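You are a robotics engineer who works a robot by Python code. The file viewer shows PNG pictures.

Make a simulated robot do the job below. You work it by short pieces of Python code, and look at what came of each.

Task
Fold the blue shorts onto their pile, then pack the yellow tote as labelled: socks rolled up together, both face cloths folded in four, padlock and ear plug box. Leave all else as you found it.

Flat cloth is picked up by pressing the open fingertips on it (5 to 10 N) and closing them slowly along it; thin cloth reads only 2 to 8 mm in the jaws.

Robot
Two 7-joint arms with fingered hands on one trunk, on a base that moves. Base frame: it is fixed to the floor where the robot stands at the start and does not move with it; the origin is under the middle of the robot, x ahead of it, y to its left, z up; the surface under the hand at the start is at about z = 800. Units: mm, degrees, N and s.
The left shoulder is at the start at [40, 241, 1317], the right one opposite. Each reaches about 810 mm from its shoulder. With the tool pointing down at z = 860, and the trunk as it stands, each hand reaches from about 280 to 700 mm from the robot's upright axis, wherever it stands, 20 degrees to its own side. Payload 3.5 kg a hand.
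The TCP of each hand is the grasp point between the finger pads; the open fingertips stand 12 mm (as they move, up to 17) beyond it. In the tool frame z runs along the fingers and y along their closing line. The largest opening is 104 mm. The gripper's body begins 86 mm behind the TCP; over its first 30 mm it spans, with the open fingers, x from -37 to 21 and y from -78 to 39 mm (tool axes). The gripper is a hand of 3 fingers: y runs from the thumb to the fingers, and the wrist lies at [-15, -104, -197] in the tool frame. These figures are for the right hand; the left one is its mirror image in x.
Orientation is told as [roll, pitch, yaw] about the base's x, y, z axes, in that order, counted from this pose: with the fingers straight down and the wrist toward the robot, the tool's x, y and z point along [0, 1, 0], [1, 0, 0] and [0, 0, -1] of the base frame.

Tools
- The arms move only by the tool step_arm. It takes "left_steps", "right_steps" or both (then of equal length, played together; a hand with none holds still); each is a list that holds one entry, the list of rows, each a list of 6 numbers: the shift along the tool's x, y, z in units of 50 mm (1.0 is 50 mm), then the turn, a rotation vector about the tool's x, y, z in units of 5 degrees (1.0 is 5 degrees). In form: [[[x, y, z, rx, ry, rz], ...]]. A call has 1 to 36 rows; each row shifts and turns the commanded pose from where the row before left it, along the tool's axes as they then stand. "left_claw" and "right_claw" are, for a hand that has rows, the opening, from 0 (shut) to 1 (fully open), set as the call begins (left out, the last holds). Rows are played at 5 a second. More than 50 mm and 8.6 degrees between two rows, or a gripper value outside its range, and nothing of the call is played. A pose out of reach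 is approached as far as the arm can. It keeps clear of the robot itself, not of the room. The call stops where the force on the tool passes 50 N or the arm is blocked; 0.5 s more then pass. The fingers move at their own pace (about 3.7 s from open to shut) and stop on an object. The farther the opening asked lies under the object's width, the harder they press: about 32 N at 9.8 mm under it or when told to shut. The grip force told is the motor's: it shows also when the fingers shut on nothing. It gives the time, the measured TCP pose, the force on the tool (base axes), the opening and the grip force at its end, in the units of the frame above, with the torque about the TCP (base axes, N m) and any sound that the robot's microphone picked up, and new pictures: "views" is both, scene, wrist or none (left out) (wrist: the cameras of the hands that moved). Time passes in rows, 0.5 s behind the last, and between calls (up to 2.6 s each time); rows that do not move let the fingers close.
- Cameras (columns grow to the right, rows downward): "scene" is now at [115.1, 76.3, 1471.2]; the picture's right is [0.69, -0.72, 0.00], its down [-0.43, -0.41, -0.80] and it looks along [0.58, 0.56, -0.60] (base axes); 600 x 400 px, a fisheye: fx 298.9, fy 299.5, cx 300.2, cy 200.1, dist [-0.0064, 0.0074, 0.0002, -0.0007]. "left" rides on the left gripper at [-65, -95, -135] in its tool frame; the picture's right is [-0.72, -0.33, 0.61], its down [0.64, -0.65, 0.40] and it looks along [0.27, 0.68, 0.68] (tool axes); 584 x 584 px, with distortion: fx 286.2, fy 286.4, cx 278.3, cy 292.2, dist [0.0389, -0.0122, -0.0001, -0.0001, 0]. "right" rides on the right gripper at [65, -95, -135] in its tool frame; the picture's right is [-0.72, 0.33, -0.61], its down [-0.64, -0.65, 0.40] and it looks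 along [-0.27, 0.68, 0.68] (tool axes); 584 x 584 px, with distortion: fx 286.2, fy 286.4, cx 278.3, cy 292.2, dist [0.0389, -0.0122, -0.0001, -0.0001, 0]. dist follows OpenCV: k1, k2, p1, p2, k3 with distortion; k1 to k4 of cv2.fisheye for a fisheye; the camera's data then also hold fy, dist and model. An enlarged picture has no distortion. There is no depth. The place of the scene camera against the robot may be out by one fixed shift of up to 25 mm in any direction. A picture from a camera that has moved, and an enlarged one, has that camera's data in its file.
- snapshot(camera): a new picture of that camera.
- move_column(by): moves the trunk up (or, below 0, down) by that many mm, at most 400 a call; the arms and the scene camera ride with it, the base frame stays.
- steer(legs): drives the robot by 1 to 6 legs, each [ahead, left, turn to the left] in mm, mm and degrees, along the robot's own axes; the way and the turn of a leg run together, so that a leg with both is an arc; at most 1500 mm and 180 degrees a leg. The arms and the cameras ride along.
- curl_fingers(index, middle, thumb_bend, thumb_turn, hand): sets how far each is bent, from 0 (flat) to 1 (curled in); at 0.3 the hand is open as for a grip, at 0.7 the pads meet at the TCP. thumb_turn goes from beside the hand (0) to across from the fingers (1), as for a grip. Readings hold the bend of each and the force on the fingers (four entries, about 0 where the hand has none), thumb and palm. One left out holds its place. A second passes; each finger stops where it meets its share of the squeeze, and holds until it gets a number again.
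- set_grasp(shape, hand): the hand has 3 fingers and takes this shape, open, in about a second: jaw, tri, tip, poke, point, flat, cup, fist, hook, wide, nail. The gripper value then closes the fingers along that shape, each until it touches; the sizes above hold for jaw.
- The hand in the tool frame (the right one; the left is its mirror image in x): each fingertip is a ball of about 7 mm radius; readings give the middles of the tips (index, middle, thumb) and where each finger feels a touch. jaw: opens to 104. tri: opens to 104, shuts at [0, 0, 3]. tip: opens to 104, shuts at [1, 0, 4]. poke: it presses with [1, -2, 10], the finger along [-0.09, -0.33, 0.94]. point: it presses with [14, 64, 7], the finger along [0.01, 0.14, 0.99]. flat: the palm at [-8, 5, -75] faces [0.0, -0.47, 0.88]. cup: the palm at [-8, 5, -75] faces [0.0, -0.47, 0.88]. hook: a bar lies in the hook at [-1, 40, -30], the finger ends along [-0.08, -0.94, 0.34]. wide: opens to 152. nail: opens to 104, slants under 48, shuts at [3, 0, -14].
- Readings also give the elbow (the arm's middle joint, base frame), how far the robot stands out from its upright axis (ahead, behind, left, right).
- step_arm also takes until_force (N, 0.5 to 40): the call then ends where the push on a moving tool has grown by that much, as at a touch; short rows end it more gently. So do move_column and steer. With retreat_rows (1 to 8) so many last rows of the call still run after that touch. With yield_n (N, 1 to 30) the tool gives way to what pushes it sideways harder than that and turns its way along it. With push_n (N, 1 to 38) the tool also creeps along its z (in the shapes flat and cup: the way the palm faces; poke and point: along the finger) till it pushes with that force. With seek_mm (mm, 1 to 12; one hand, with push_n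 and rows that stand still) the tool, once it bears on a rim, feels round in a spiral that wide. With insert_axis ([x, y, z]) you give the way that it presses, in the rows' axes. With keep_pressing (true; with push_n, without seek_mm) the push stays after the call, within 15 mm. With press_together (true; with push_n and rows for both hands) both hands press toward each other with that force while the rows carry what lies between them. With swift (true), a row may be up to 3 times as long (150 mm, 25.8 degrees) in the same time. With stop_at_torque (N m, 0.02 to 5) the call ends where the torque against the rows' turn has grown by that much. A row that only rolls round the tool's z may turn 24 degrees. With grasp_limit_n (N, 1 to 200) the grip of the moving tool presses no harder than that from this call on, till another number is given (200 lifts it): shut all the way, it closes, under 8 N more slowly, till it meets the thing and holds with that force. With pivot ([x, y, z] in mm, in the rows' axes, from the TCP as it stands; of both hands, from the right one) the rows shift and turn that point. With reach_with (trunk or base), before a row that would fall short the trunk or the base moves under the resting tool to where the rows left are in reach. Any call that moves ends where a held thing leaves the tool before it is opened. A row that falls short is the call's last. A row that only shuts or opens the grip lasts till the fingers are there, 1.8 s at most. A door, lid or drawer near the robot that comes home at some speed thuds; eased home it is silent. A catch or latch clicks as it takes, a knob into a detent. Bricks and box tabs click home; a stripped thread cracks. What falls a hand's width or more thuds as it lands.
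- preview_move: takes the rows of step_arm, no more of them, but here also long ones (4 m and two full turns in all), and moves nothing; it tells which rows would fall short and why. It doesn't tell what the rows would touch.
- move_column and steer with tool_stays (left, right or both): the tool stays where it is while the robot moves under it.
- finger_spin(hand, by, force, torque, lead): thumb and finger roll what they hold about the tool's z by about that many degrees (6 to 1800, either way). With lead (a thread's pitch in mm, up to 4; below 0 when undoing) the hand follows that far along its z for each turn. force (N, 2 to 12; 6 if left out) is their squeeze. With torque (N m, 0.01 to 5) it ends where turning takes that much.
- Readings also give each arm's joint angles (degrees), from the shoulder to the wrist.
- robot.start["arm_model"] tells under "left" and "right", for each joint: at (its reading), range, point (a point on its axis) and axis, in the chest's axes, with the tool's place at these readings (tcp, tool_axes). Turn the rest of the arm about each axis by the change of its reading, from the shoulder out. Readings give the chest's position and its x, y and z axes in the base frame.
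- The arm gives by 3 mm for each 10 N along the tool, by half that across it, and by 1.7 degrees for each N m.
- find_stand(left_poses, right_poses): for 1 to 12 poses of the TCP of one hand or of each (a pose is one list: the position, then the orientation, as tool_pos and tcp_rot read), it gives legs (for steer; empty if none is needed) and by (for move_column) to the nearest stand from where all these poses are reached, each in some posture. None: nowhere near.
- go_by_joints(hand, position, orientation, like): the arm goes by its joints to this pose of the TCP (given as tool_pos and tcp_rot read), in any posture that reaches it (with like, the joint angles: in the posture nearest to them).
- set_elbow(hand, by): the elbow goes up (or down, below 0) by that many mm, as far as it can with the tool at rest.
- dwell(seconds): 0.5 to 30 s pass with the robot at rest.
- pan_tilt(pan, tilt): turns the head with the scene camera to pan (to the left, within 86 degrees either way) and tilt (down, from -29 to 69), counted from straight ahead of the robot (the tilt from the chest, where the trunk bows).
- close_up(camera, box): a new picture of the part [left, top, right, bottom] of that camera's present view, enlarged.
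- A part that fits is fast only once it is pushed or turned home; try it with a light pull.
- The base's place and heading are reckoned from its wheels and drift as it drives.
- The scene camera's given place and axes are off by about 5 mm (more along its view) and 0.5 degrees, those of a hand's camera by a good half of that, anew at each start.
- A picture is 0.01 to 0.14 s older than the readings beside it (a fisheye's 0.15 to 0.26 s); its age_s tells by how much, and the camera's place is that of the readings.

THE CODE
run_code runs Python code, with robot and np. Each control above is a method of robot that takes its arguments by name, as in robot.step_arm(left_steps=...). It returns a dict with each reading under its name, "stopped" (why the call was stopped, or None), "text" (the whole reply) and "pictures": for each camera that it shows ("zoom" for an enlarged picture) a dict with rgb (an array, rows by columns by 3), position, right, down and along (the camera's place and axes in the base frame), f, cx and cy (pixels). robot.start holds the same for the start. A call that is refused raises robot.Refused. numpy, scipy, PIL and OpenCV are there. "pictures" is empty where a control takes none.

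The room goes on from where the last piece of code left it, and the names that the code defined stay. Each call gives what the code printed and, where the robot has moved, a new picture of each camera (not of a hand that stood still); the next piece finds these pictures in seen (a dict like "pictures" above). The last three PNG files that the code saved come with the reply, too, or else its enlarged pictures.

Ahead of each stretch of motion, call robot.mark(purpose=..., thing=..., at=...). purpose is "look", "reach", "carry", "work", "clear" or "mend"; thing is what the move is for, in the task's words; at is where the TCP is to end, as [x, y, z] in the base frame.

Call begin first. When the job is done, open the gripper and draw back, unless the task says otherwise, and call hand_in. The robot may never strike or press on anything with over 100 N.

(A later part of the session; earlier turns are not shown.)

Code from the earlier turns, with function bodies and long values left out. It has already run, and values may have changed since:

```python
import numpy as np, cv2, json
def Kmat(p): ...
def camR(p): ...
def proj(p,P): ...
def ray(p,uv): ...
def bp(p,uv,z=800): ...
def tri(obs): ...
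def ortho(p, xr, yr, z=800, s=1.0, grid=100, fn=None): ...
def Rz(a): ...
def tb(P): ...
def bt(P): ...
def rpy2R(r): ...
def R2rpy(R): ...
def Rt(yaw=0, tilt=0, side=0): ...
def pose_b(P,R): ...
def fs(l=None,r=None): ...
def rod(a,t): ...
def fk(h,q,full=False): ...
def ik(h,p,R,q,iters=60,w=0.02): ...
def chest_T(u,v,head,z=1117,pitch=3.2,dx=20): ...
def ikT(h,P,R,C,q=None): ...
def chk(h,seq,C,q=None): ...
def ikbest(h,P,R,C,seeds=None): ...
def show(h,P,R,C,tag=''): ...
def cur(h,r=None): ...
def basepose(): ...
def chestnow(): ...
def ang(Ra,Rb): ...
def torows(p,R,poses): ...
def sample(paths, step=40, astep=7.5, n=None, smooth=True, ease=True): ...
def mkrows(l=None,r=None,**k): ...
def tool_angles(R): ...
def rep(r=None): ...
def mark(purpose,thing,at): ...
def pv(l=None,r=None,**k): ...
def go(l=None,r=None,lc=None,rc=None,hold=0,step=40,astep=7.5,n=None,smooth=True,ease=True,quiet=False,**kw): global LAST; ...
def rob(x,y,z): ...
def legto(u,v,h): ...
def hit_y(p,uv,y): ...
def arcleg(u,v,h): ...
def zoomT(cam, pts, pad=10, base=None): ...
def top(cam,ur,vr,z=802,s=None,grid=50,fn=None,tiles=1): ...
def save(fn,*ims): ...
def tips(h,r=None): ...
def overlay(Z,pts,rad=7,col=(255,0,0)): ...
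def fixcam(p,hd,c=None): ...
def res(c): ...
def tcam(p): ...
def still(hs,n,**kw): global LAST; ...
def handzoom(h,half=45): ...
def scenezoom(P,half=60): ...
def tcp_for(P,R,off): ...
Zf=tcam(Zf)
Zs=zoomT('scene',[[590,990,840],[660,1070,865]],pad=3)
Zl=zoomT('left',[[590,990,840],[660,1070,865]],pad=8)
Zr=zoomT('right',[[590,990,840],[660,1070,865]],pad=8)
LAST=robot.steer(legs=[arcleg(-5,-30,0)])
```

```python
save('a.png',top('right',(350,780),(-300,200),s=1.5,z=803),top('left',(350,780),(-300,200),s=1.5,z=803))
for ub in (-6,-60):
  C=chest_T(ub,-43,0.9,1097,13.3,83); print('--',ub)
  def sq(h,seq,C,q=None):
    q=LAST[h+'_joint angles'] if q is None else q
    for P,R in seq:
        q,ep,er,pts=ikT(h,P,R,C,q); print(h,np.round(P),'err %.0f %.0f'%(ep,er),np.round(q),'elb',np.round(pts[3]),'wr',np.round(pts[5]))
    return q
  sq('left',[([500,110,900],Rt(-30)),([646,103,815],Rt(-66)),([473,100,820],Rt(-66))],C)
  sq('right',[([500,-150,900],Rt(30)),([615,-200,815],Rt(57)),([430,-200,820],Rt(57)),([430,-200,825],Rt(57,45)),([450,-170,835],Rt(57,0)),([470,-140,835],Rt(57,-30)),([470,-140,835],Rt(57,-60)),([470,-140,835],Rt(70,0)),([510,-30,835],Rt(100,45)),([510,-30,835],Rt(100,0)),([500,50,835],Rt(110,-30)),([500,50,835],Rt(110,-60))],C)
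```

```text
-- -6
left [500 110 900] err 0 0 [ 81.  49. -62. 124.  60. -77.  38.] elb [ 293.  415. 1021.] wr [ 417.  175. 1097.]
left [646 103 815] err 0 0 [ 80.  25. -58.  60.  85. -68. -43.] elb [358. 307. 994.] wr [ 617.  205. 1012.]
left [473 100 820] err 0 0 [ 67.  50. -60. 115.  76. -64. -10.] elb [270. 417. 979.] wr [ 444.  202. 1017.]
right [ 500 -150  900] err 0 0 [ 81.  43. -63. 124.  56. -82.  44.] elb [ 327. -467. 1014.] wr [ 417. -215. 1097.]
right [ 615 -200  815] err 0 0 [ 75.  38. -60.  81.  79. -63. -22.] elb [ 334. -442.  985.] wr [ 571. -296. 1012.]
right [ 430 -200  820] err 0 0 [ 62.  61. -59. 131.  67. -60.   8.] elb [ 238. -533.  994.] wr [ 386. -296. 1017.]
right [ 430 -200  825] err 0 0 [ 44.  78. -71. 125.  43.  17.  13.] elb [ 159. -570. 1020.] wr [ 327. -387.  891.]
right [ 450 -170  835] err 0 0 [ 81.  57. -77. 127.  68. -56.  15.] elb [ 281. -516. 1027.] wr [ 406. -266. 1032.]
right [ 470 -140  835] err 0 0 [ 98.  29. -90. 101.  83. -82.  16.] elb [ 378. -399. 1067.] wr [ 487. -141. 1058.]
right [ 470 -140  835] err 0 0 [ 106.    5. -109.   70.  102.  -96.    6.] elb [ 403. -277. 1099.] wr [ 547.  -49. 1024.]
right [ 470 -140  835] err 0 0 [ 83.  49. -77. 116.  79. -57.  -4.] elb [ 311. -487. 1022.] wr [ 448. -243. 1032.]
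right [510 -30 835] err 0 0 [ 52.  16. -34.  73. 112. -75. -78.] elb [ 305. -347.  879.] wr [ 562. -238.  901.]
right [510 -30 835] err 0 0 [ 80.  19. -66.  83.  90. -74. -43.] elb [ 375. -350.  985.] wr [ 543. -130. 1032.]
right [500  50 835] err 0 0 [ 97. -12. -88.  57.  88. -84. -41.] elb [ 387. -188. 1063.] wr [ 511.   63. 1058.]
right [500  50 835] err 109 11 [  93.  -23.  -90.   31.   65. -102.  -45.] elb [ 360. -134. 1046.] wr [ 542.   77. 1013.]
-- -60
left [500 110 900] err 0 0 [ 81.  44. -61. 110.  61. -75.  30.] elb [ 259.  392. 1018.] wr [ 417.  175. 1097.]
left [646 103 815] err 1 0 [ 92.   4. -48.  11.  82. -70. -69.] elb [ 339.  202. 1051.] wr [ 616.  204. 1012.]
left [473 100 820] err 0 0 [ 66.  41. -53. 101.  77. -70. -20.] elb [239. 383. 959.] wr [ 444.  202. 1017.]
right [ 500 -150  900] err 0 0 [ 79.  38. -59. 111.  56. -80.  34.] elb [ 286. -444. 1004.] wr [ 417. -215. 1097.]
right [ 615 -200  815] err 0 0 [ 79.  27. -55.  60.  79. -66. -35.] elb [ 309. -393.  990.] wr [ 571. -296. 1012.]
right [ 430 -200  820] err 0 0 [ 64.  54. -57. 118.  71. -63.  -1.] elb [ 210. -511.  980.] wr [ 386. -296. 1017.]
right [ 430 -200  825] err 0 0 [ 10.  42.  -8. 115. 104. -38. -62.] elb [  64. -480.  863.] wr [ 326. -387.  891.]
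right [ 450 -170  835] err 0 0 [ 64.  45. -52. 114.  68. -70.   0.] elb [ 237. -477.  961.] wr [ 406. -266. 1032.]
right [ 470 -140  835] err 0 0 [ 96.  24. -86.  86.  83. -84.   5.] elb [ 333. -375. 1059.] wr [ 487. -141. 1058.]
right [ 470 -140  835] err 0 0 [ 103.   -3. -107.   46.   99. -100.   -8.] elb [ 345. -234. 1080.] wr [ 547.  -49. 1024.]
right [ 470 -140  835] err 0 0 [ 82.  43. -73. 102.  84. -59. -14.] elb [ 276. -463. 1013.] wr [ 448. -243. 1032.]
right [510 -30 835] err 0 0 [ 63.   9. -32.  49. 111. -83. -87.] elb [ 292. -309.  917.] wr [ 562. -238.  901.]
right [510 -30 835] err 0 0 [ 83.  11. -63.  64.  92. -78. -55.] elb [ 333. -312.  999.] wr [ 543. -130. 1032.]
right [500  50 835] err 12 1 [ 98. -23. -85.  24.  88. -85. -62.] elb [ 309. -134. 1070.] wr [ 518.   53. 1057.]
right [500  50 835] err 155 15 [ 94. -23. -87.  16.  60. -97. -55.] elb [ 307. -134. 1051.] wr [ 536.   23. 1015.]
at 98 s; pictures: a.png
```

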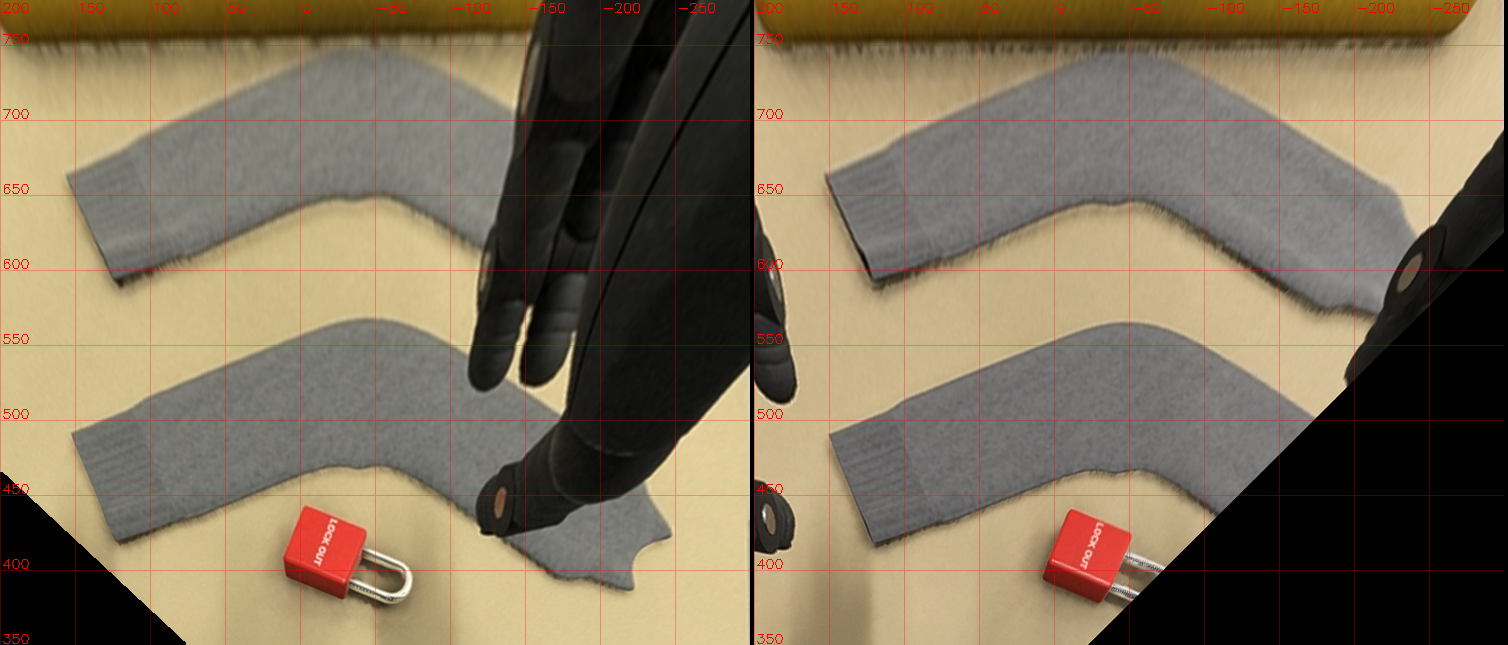

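```python
GSL=np.array([645,102,822.]); GSR=np.array([614,-198,822.])
RSL=Rt(-66); RSR=Rt(57)
mark('reach','socks',GSR)
PL=[([540,110,1030],Rt(-45))]; PR=[([535,-175,1030],Rt(42))]
o=pv(l=PL,r=PR)
if 'short' not in o['text']:
    go(l=PL,r=PR,lc=0.38,rc=0.38,quiet=True)
    LAST=robot.move_column(by=-155); rep()
    PL=[(GSL+[-10,0,25],RSL),(GSL,RSL)]; PR=[(GSR+[-10,0,25],RSR),(GSR,RSR)]
    o=pv(l=PL,r=PR)
    if 'short' not in o['text']:
        go(l=PL,r=PR)
        save('b.png',handzoom('left',70),handzoom('right',70))
```

```text
8 rows: every row is in reach
left fingertips at the last pose, as now bent (base frame): [[471.0, 298.0, 1026.0], [478.0, 313.0, 1026.0], [436.0, 319.0, 1027.0]]
right fingertips at the last pose, as now bent (base frame): [[564.0, 67.0, 1026.0], [579.0, 60.0, 1027.0], [552.0, 27.0, 1027.0]]
t 102.2 stopped: None | base [ -6.5 -43.    0.9]
left [539.8 110.1 875.9] rpy [  0.1  -0.1 -44.9] F [-0.  -0.3 -0.2] gap 39.9 grip 0.0 ff [0.0, 0.0, 0.0, 0.0, 0.0, 0.1] 
    q [ 63.  38. -43. 108.  61. -80.   5.] elb [294. 375. 960.]
right [ 534.6 -174.9  875.8] rpy [-0.2 -0.1 42.1] F [0.4 0.9 0. ] gap 38.2 grip 0.0 ff [0.0, 0.1, 0.0, 0.0, 0.0, 0.0] 
    q [ 57.  34. -35. 112.  54. -86.   8.] elb [ 298. -430.  932.]
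['stops so far: 1']
5 rows: every row is in reach
left fingertips at the last pose, as now bent (base frame): [[571.0, 321.0, 817.0], [582.0, 334.0, 817.0], [535.0, 363.0, 818.0]]
right fingertips at the last pose, as now bent (base frame): [[642.0, 83.0, 817.0], [658.0, 80.0, 817.0], [638.0, 29.0, 818.0]]
t 103.7 stopped: None | base [ -6.5 -43.    0.9]
left [644.7 101.9 820.5] rpy [ -0.2   0.  -65.9] F [ 0.1 -0.6  0. ] gap 39.9 grip 0.0 ff [0.0, 0.0, 0.0, 0.1, 0.0, 0.0] 
    q [ 74.  20. -45.  59.  75. -74. -44.] elb [354. 292. 981.]
right [ 613.8 -197.7  821.5] rpy [ 0.1  0.  57. ] F [0.2 0.3 0.7] gap 38.2 grip 0.0 ff [0.1, 0.1, 0.1, 0.0, 0.0, 0.0] 
    q [ 62.  28. -36.  81.  65. -77. -28.] elb [ 324. -404.  943.]
["left joints allow a turn about the tool's z of: [20.0, -150.0]", "right joints allow a turn about the tool's z of: [110.0, -50.0]", 'stops so far: 1']
at 104 s; pictures: scene, right, left, b.png
```

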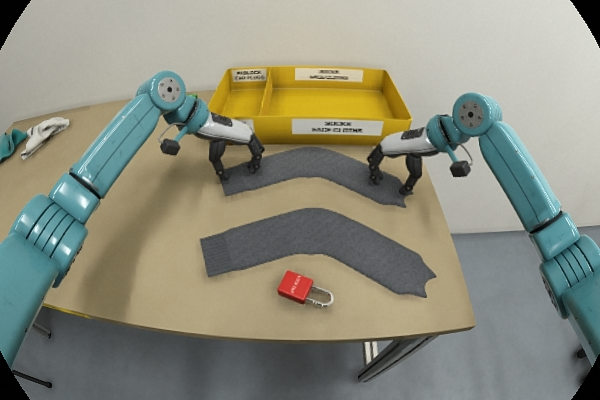

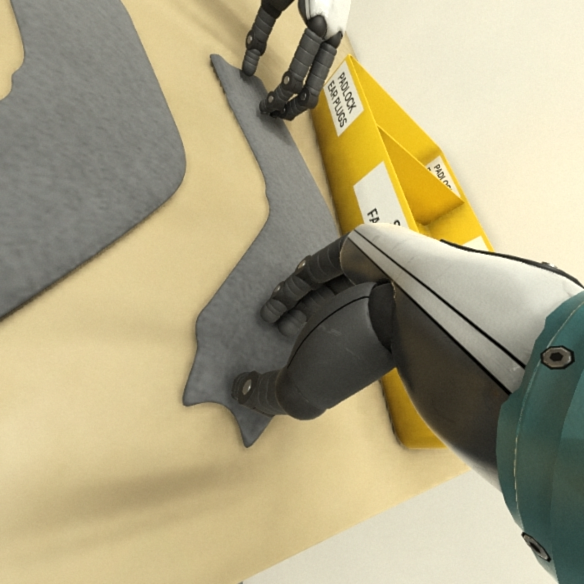

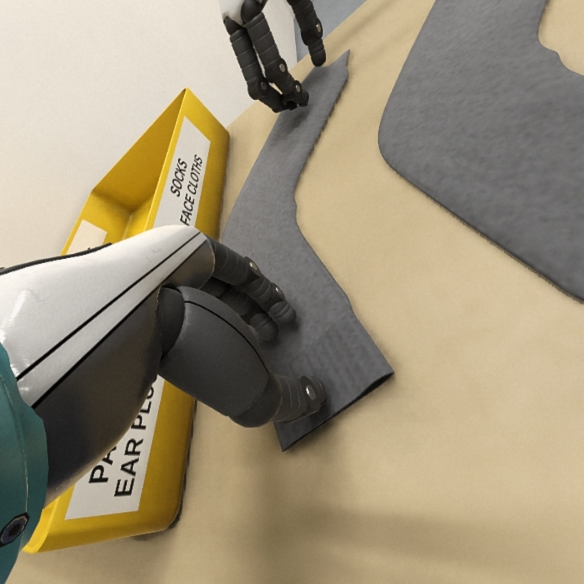

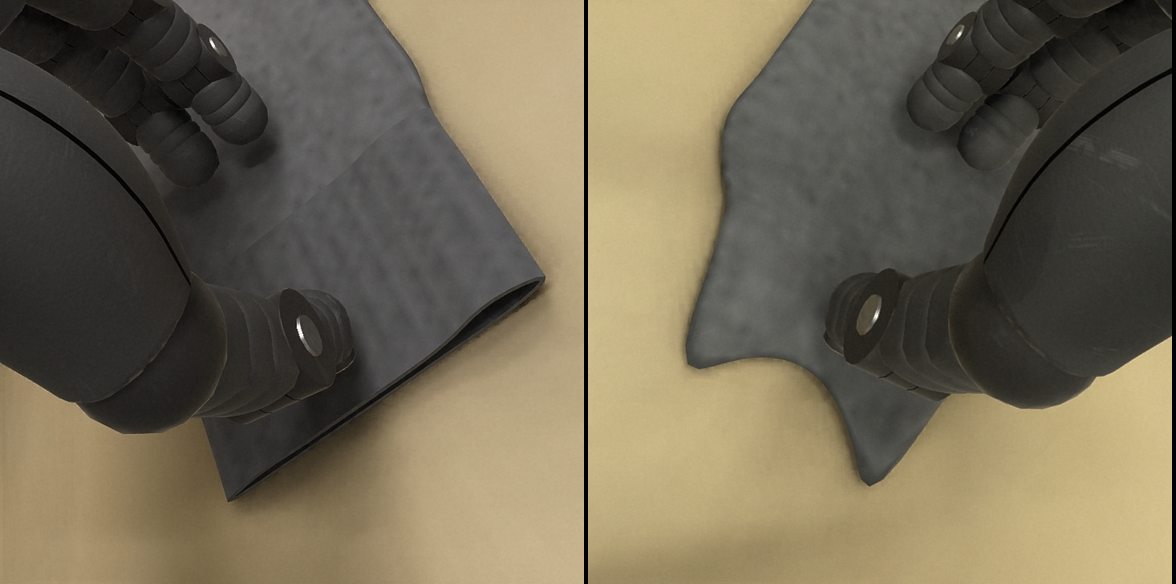

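```python
mark('work','socks',GSR-[0,0,8])
still(['left','right'],5,push_n=6); rep()
rows=[[0,2.4/50,0,0,0,0]]*7+[[0.]*6]
LAST=robot.step_arm(left_steps=[rows],right_steps=[rows],left_claw=0,right_claw=0,push_n=6,grasp_limit_n=15); rep()
save('b.png',handzoom('left',70),handzoom('right',70))
save('a.png',top('scene',(350,780),(-300,200),s=2,z=803,tiles=2))
```

```text
t 105.3 stopped: None | base [ -6.5 -43.    1. ]
left [644.8 101.6 813.6] rpy [  0.   -0.2 -66.1] F [-0.   0.2  5.4] gap 39.9 grip 0.1 ff [0.0, 0.0, 0.0, 0.0, 0.1, 0.0] 
    q [ 73.  20. -45.  58.  74. -73. -45.] elb [353. 290. 978.]
right [ 614.2 -197.4  813.7] rpy [-0.  -0.4 56.9] F [-0.1  0.6  5.7] gap 39.0 grip 0.0 ff [0.0, 0.0, 0.0, 0.0, 0.0, 0.1] 
    q [ 62.  28. -36.  80.  65. -75. -28.] elb [ 321. -403.  940.]
['left_mean force: [0.09, -0.34, 2.42]', 'right_mean force: [0.03, 0.55, 2.46]', "left joints allow a turn about the tool's z of: [20.0, -150.0]", "right joints allow a turn about the tool's z of: [170.0, -50.0]", 'stops so far: 1']
t 107.4 stopped: None | base [ -6.5 -43.    1. ]
left [651.7  86.2 814.5] rpy [ -0.   -0.1 -66.1] F [-0.6  0.3  5.5] gap 0.0 grip 15.1 ff [0.1, 0.0, 0.1, 0.1, 0.1, 0.1] 
    q [ 75.  17. -46.  55.  74. -73. -45.] elb [360. 275. 983.]
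right [ 623.  -183.2  814.1] rpy [ 0.  -0.2 56.9] F [-0.6 -0.5  6.2] gap 0.0 grip 14.9 ff [0.0, 0.0, 0.0, 0.0, 0.0, 0.0] 
    q [ 64.  25. -37.  77.  64. -75. -28.] elb [ 331. -390.  943.]
["left joints allow a turn about the tool's z of: [20.0, -140.0]", "right joints allow a turn about the tool's z of: [160.0, -50.0]", 'stops so far: 1']
at 108 s; pictures: scene, right, left, b.png, a.png
```

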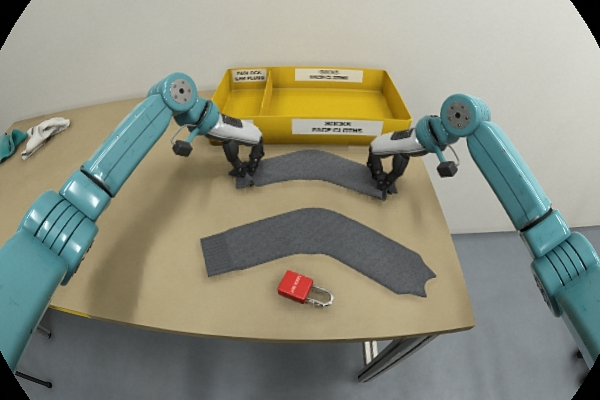

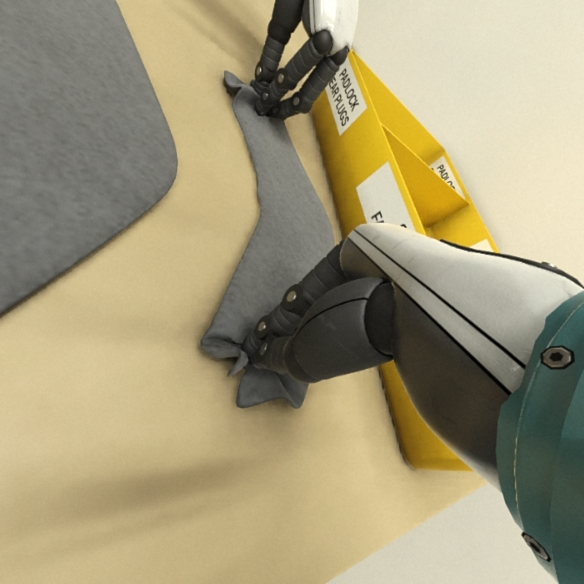

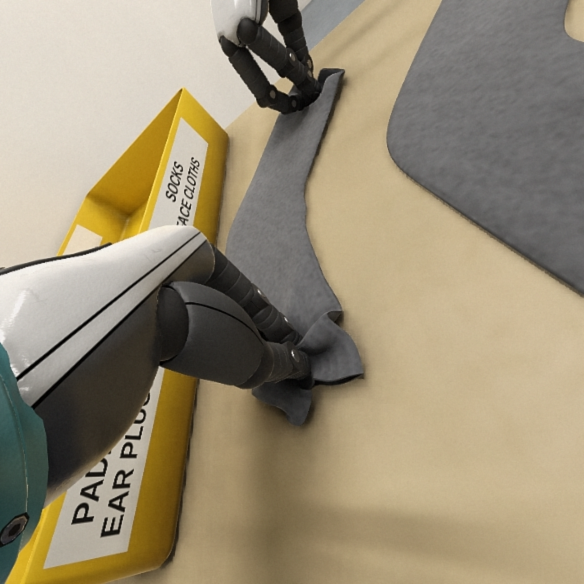

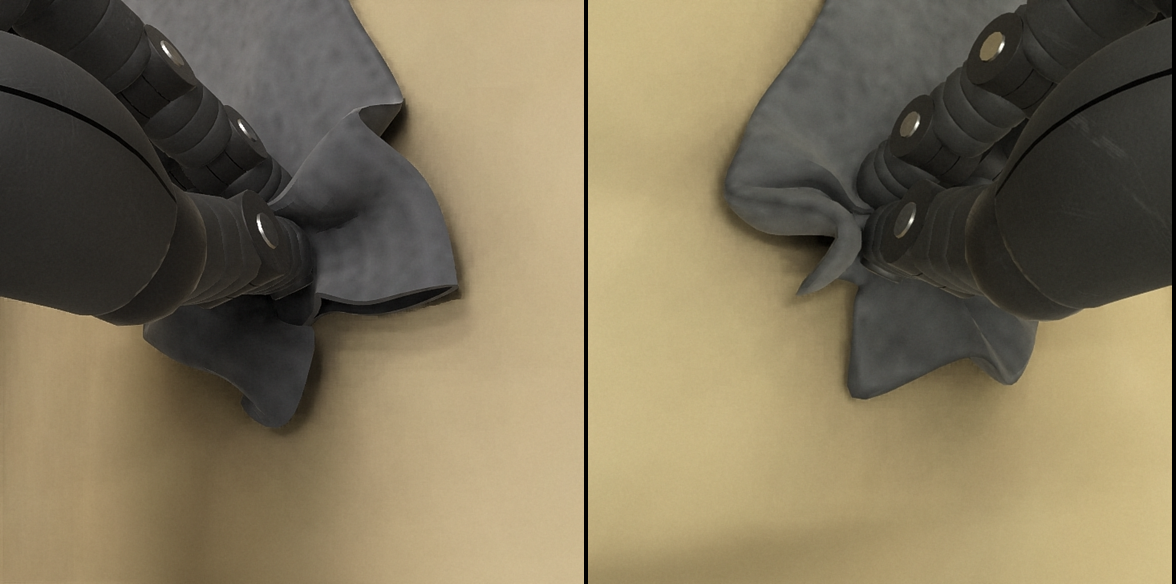

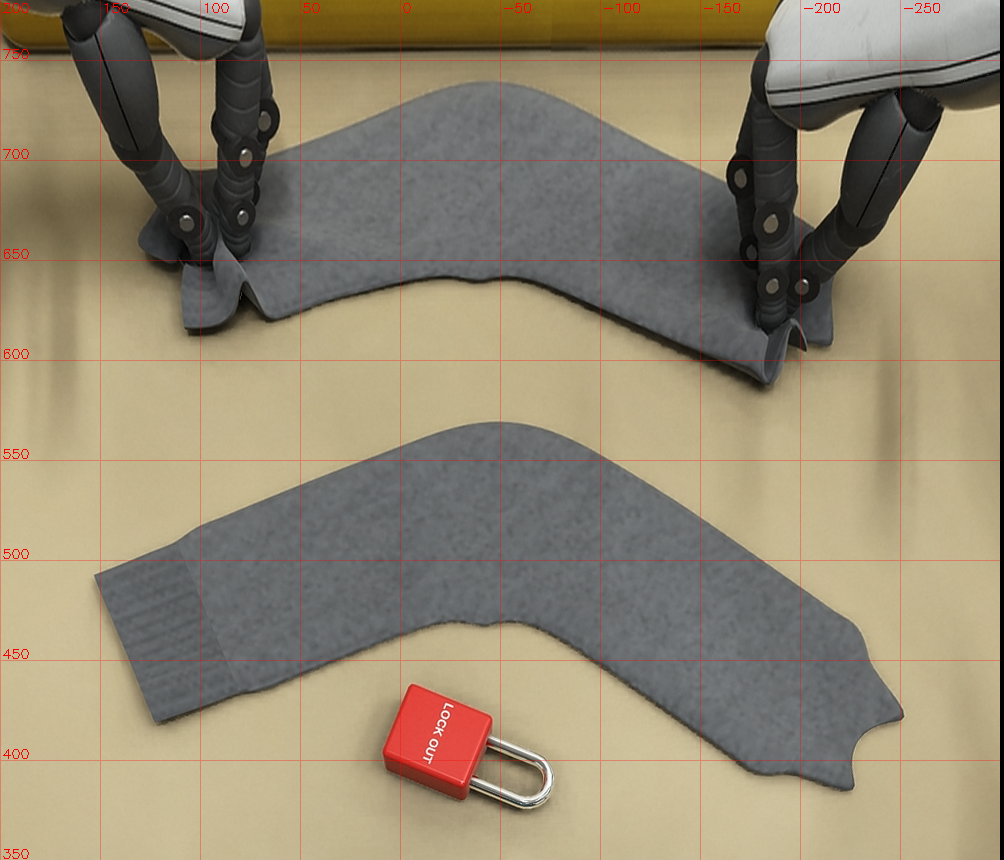

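```python
mark('carry','socks',[437,-183,822])
PL=[([645,86,855],None),([600,85,890],None),([530,84,872],None),([492,83,838],None),([479,83,823],None)]
PR=[([616,-183,855],None),([567,-183,890],None),([492,-183,872],None),([451,-183,838],None),([437,-183,823],None)]
go(l=PL,r=PR,step=18)
save('a.png',top('scene',(350,780),(-300,200),s=2,z=804,tiles=2))
```

```text
t 111.9 stopped: None | base [ -6.5 -43.    0.9]
left [478.   82.8 819.8] rpy [ -0.2   0.  -66.1] F [ 0.1 -0.4  0.8] gap 0.0 grip 14.8 ff [0.1, 0.0, 0.1, 0.0, 0.0, 0.0] 
    q [ 54.  39. -44. 113.  68. -76. -14.] elb [267. 377. 929.]
right [ 437.2 -184.1  820.5] rpy [ 0.1  0.  56.9] F [0.9 0.9 0.8] gap 0.0 grip 15.0 ff [0.0, 0.0, 0.0, 0.0, 0.0, 0.1] 
    q [ 40.  44. -32. 128.  60. -79.  -2.] elb [ 225. -476.  911.]
["left joints allow a turn about the tool's z of: [170.0, -80.0]", "right joints allow a turn about the tool's z of: [70.0, -200.0]", 'stops so far: 1']
at 112 s; pictures: scene, right, left, a.png
```

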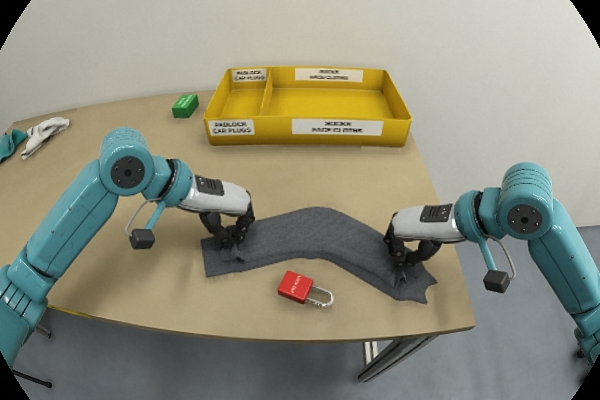

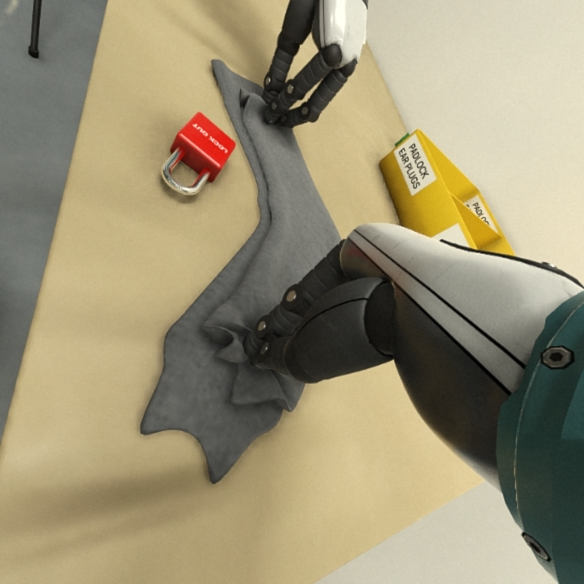

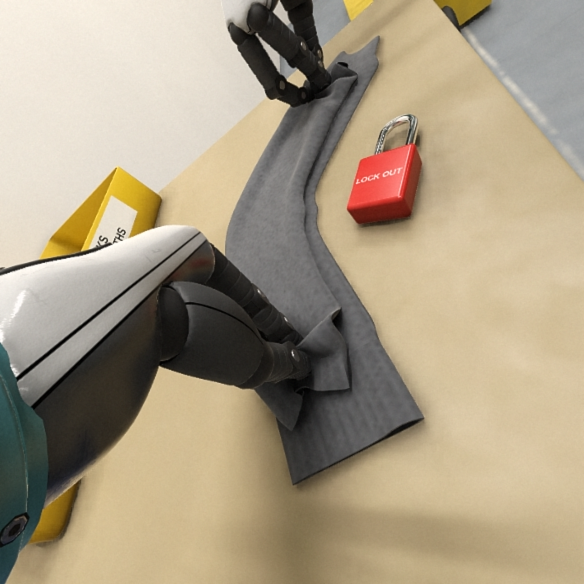

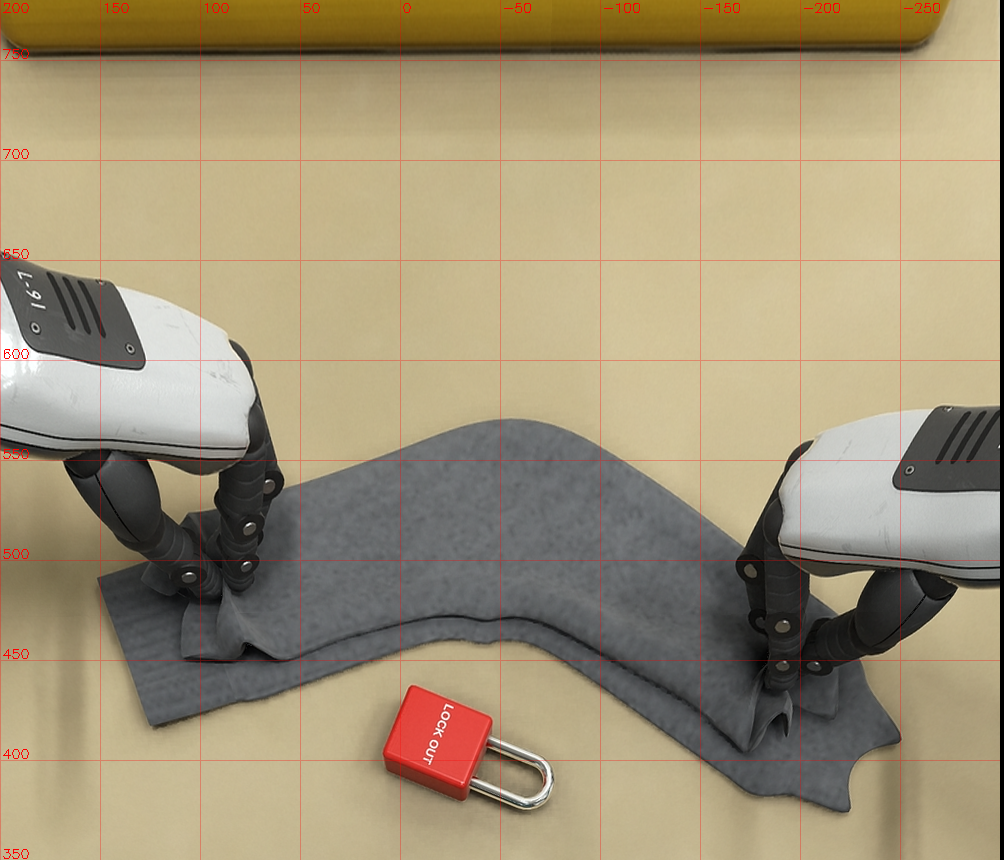

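```python
pl,Rl=cur('left'); pr,Rr=cur('right')
pl=pl+[-6,0,-2]; pr=pr+[-11,0,-2.5]
go(l=[(pl,None)],r=[(pr,None)],n=2,quiet=True)
mark('clear','socks',pr-Rr[:,1]*22+[0,0,50])
go(l=[(pl-Rl[:,1]*19,None)],r=[(pr-Rr[:,1]*19,None)],n=7,ease=False,lc=0.42,rc=0.42)
save('b.png',handzoom('left',70),handzoom('right',70))
save('a.png',top('scene',(350,780),(-300,200),s=2,z=805,tiles=2))
```

```text
t 114.6 stopped: None | base [ -6.5 -43.    0.9]
left [464.  100.3 817.4] rpy [ -0.2   0.  -66.1] F [ 0.1 -0.9  0.3] gap 44.1 grip 0.0 ff [0.0, 0.0, 0.0, 0.0, 0.0, 0.0] 
    q [ 52.  43. -43. 116.  70. -74. -14.] elb [251. 397. 935.]
right [ 416.4 -199.8  817.7] rpy [ 0.1  0.  57. ] F [0.9 1.1 1.1] gap 43.5 grip 0.0 ff [0.0, 0.0, 0.0, 0.0, 0.1, 0.0] 
    q [ 35.  49. -30. 132.  61. -76.  -2.] elb [ 203. -496.  919.]
["left joints allow a turn about the tool's z of: [180.0, -80.0]", "right joints allow a turn about the tool's z of: [60.0, -200.0]", 'stops so far: 1']
at 115 s; pictures: scene, right, left, b.png, a.png
```

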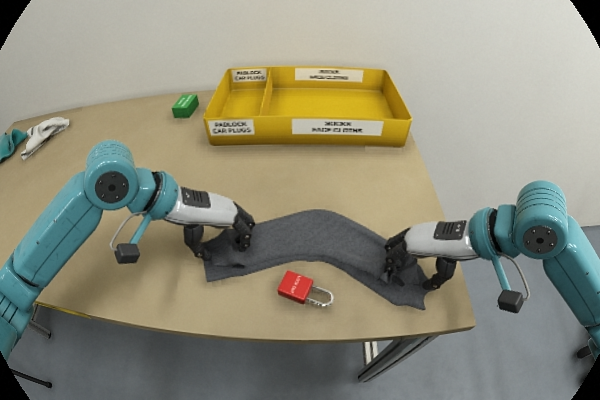

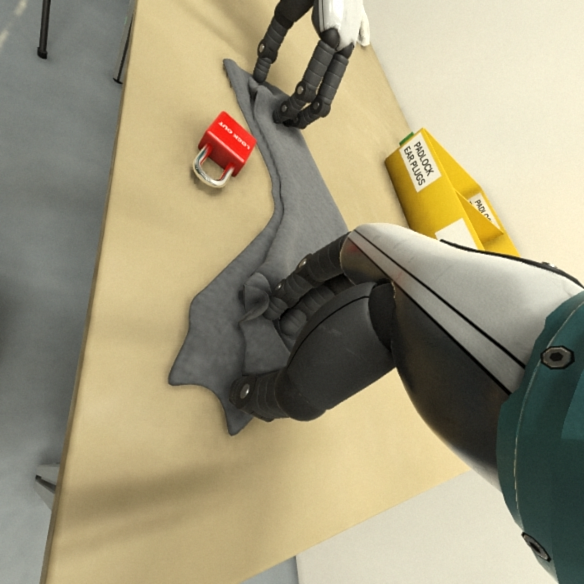

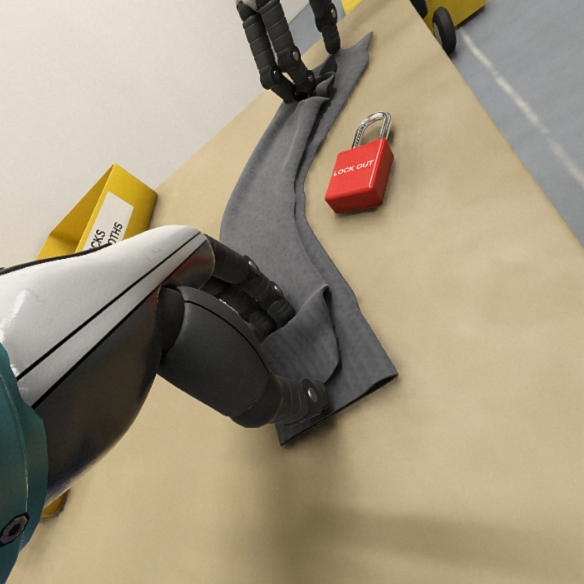

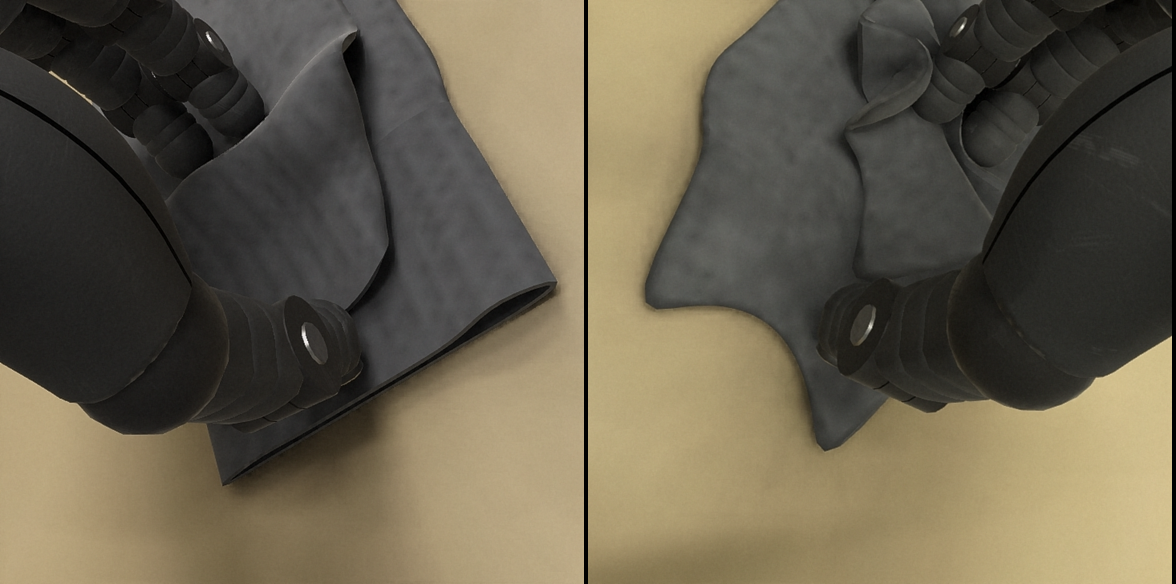

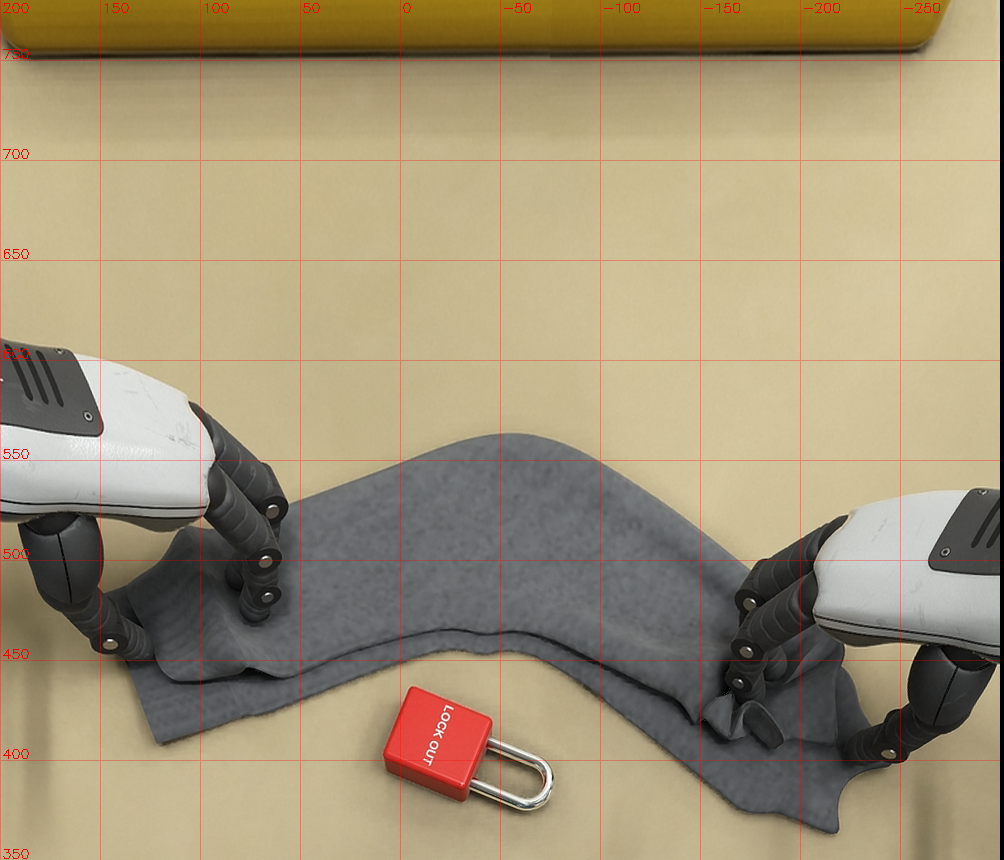

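```python
pl,Rl=cur('left'); pr,Rr=cur('right')
PL=[(pl-Rl[:,1]*22+[0,0,0.5],None),(pl-Rl[:,1]*45+[0,0,4],None),(pl-Rl[:,1]*55+[10,0,60],None)]
PR=[(pr-Rr[:,1]*22+[0,0,0.5],None),(pr-Rr[:,1]*45+[0,0,4],None),(pr-Rr[:,1]*55+[15,0,60],Rt(60,10))]
o=pv(l=PL,r=PR)
if 'short' not in o['text']:
    go(l=PL,r=PR,step=14)
    save('b.png',handzoom('left',90),handzoom('right',90))
    save('a.png',top('scene',(320,620),(-300,200),s=2.4,z=805,tiles=2))
```

```text
3 rows: every row is in reach
left fingertips at the last pose, as now bent (base frame): [[375.0, 290.0, 873.0], [387.0, 302.0, 873.0], [336.0, 334.0, 874.0]]
right fingertips at the last pose, as now bent (base frame): [[462.0, -41.0, 878.0], [479.0, -43.0, 878.0], [461.0, -100.0, 869.0]]
t 117.0 stopped: None | base [ -6.5 -43.    0.9]
left [451.8 150.6 877.7] rpy [ -0.2   0.  -66.1] F [ 0.6 -0.6 -0.4] gap 43.7 grip 0.1 ff [0.0, 0.0, 0.0, 0.0, 0.1, 0.0] 
    q [ 55.  52. -36. 121.  82. -78. -15.] elb [236. 433. 972.]
right [ 401.4 -245.4  877.4] rpy [ 0.  -9.9 60. ] F [0.9 0.1 0.3] gap 44.1 grip 0.2 ff [0.1, 0.0, 0.0, 0.0, 0.0, 0.1] 
    q [ 20.  68.  -9. 137.  84. -59. -13.] elb [ 146. -556.  988.]
["left joints allow a turn about the tool's z of: [180.0, -150.0]", "right joints allow a turn about the tool's z of: [20.0, -200.0]", 'stops so far: 1']
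at 117 s; pictures: scene, right, left, b.png, a.png
```

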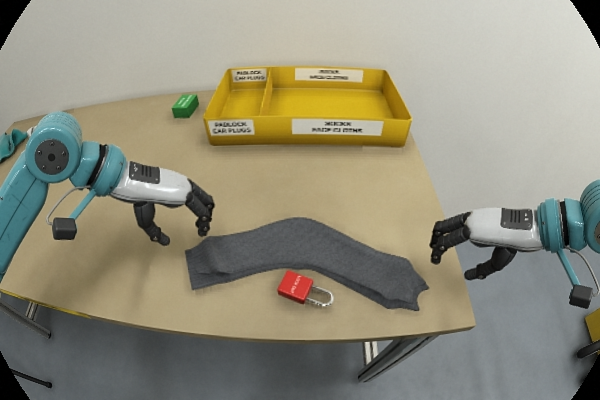

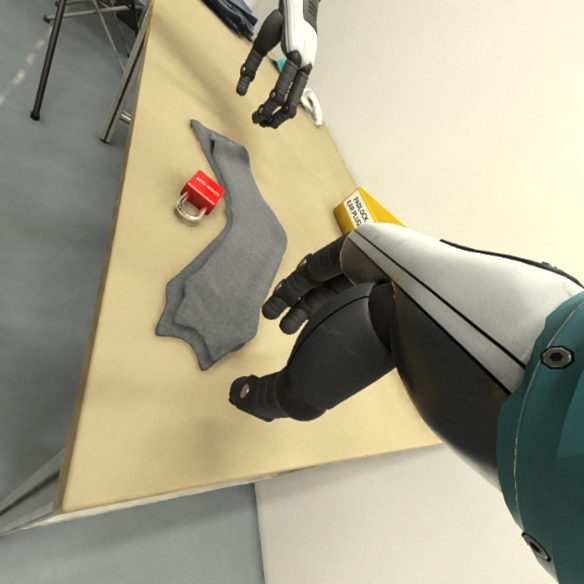

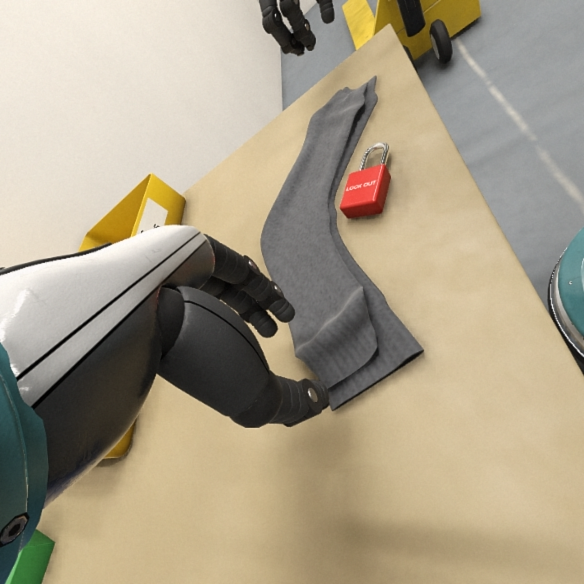

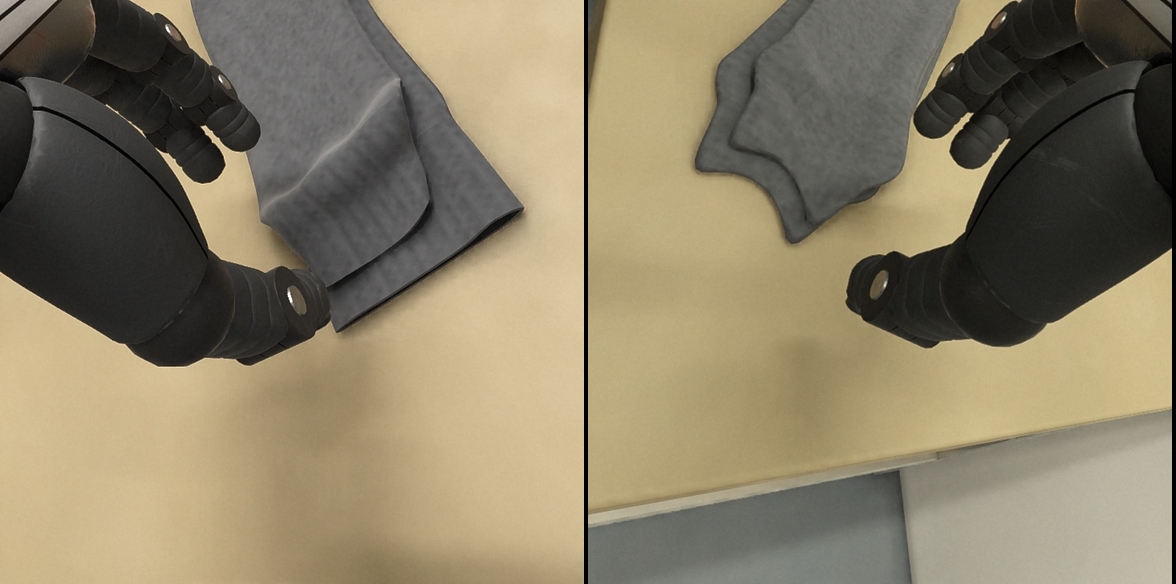

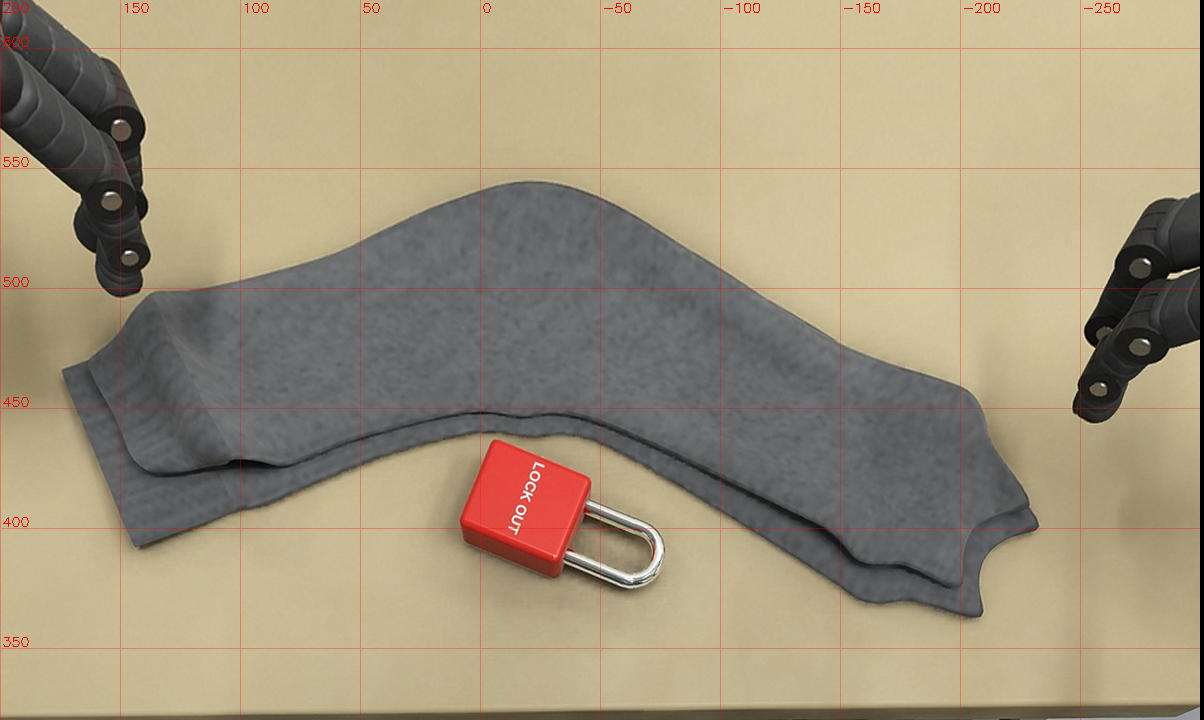

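```python
def dvec(yaw): return np.array([np.cos(np.radians(yaw)),np.sin(np.radians(yaw)),0.])
Y=63; d=dvec(Y)
G=np.array([405,-188,823.])
arc=[(G+d*20+[0,0,8],Rt(Y,-10)),(G+d*42+[0,0,24],Rt(Y,-35)),(G+d*66+[0,0,10],Rt(Y,-55))]
o=pv(r=[(G+[0,-8,20],Rt(Y,4)),(G,Rt(Y,4))]+arc)
if 'short' not in o['text']:
    mark('reach','socks',G)
    go(r=[(G+[0,-10,22],Rt(Y,5)),(G,Rt(Y,5))],rc=0.36,quiet=True)
    mark('work','socks',G+d*17-[0,0,8])
    still(['right'],4,push_n=5); rep()
    save('a.png',handzoom('right',60),scenezoom([420,-170,810],70))
    rows=[[0,2.4/50,0,0,0,0]]*7+[[0.]*6]
    LAST=robot.step_arm(right_steps=[rows],right_claw=0,push_n=5,grasp_limit_n=10); rep()
    save('b.png',handzoom('right',60),scenezoom([420,-170,810],70))
```

```text
12 rows: every row is in reach
right fingertips at the last pose, as now bent (base frame): [[446.0, 63.0, 807.0], [463.0, 62.0, 807.0], [450.0, 30.0, 856.0]]
t 119.3 stopped: None | base [ -6.5 -43.    0.9]
left [451.6 150.6 877.6] rpy [ -0.2   0.  -66.1] F [ 0.1 -0.8  0. ] gap 43.7 grip 0.1 ff [0.0, 0.0, 0.1, 0.0, 0.1, 0.0] 
    q [ 55.  52. -36. 121.  82. -78. -15.] elb [236. 433. 971.]
right [ 404.7 -188.   816.3] rpy [ 0.  -5.1 63. ] F [ 0.7 -0.2  0.4] gap 37.8 grip 0.1 ff [0.0, 0.1, 0.0, 0.0, 0.0, 0.0] 
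    q [ 32.  52. -30. 133.  65. -68.  -8.] elb [ 189. -508.  925.]
['left_mean force: [0.27, -0.69, -0.08]', 'right_mean force: [0.47, 0.25, 0.51]', "right joints allow a turn about the tool's z of: [30.0, -200.0]", 'stops so far: 1']
t 121.5 stopped: None | base [ -6.5 -43.    0.9]
left [451.4 150.6 877.5] rpy [ -0.2   0.  -66.1] F [-0.2 -0.6  0. ] gap 43.7 grip 0.0 ff [0.0, 0.1, 0.0, 0.0, 0.0, 0.0] 
    q [ 55.  52. -36. 121.  82. -78. -15.] elb [236. 433. 971.]
right [ 412.9 -172.2  815.6] rpy [-0.1 -5.2 62.9] F [0.2 0.5 5. ] gap 0.0 grip 10.2 ff [0.0, 0.0, 0.1, 0.0, 0.0, 0.0] 
    q [ 34.  48. -32. 132.  62. -69.  -7.] elb [ 203. -493.  915.]
["right joints allow a turn about the tool's z of: [90.0, -200.0]", 'stops so far: 1']
at 122 s; pictures: scene, right, a.png, b.png
```

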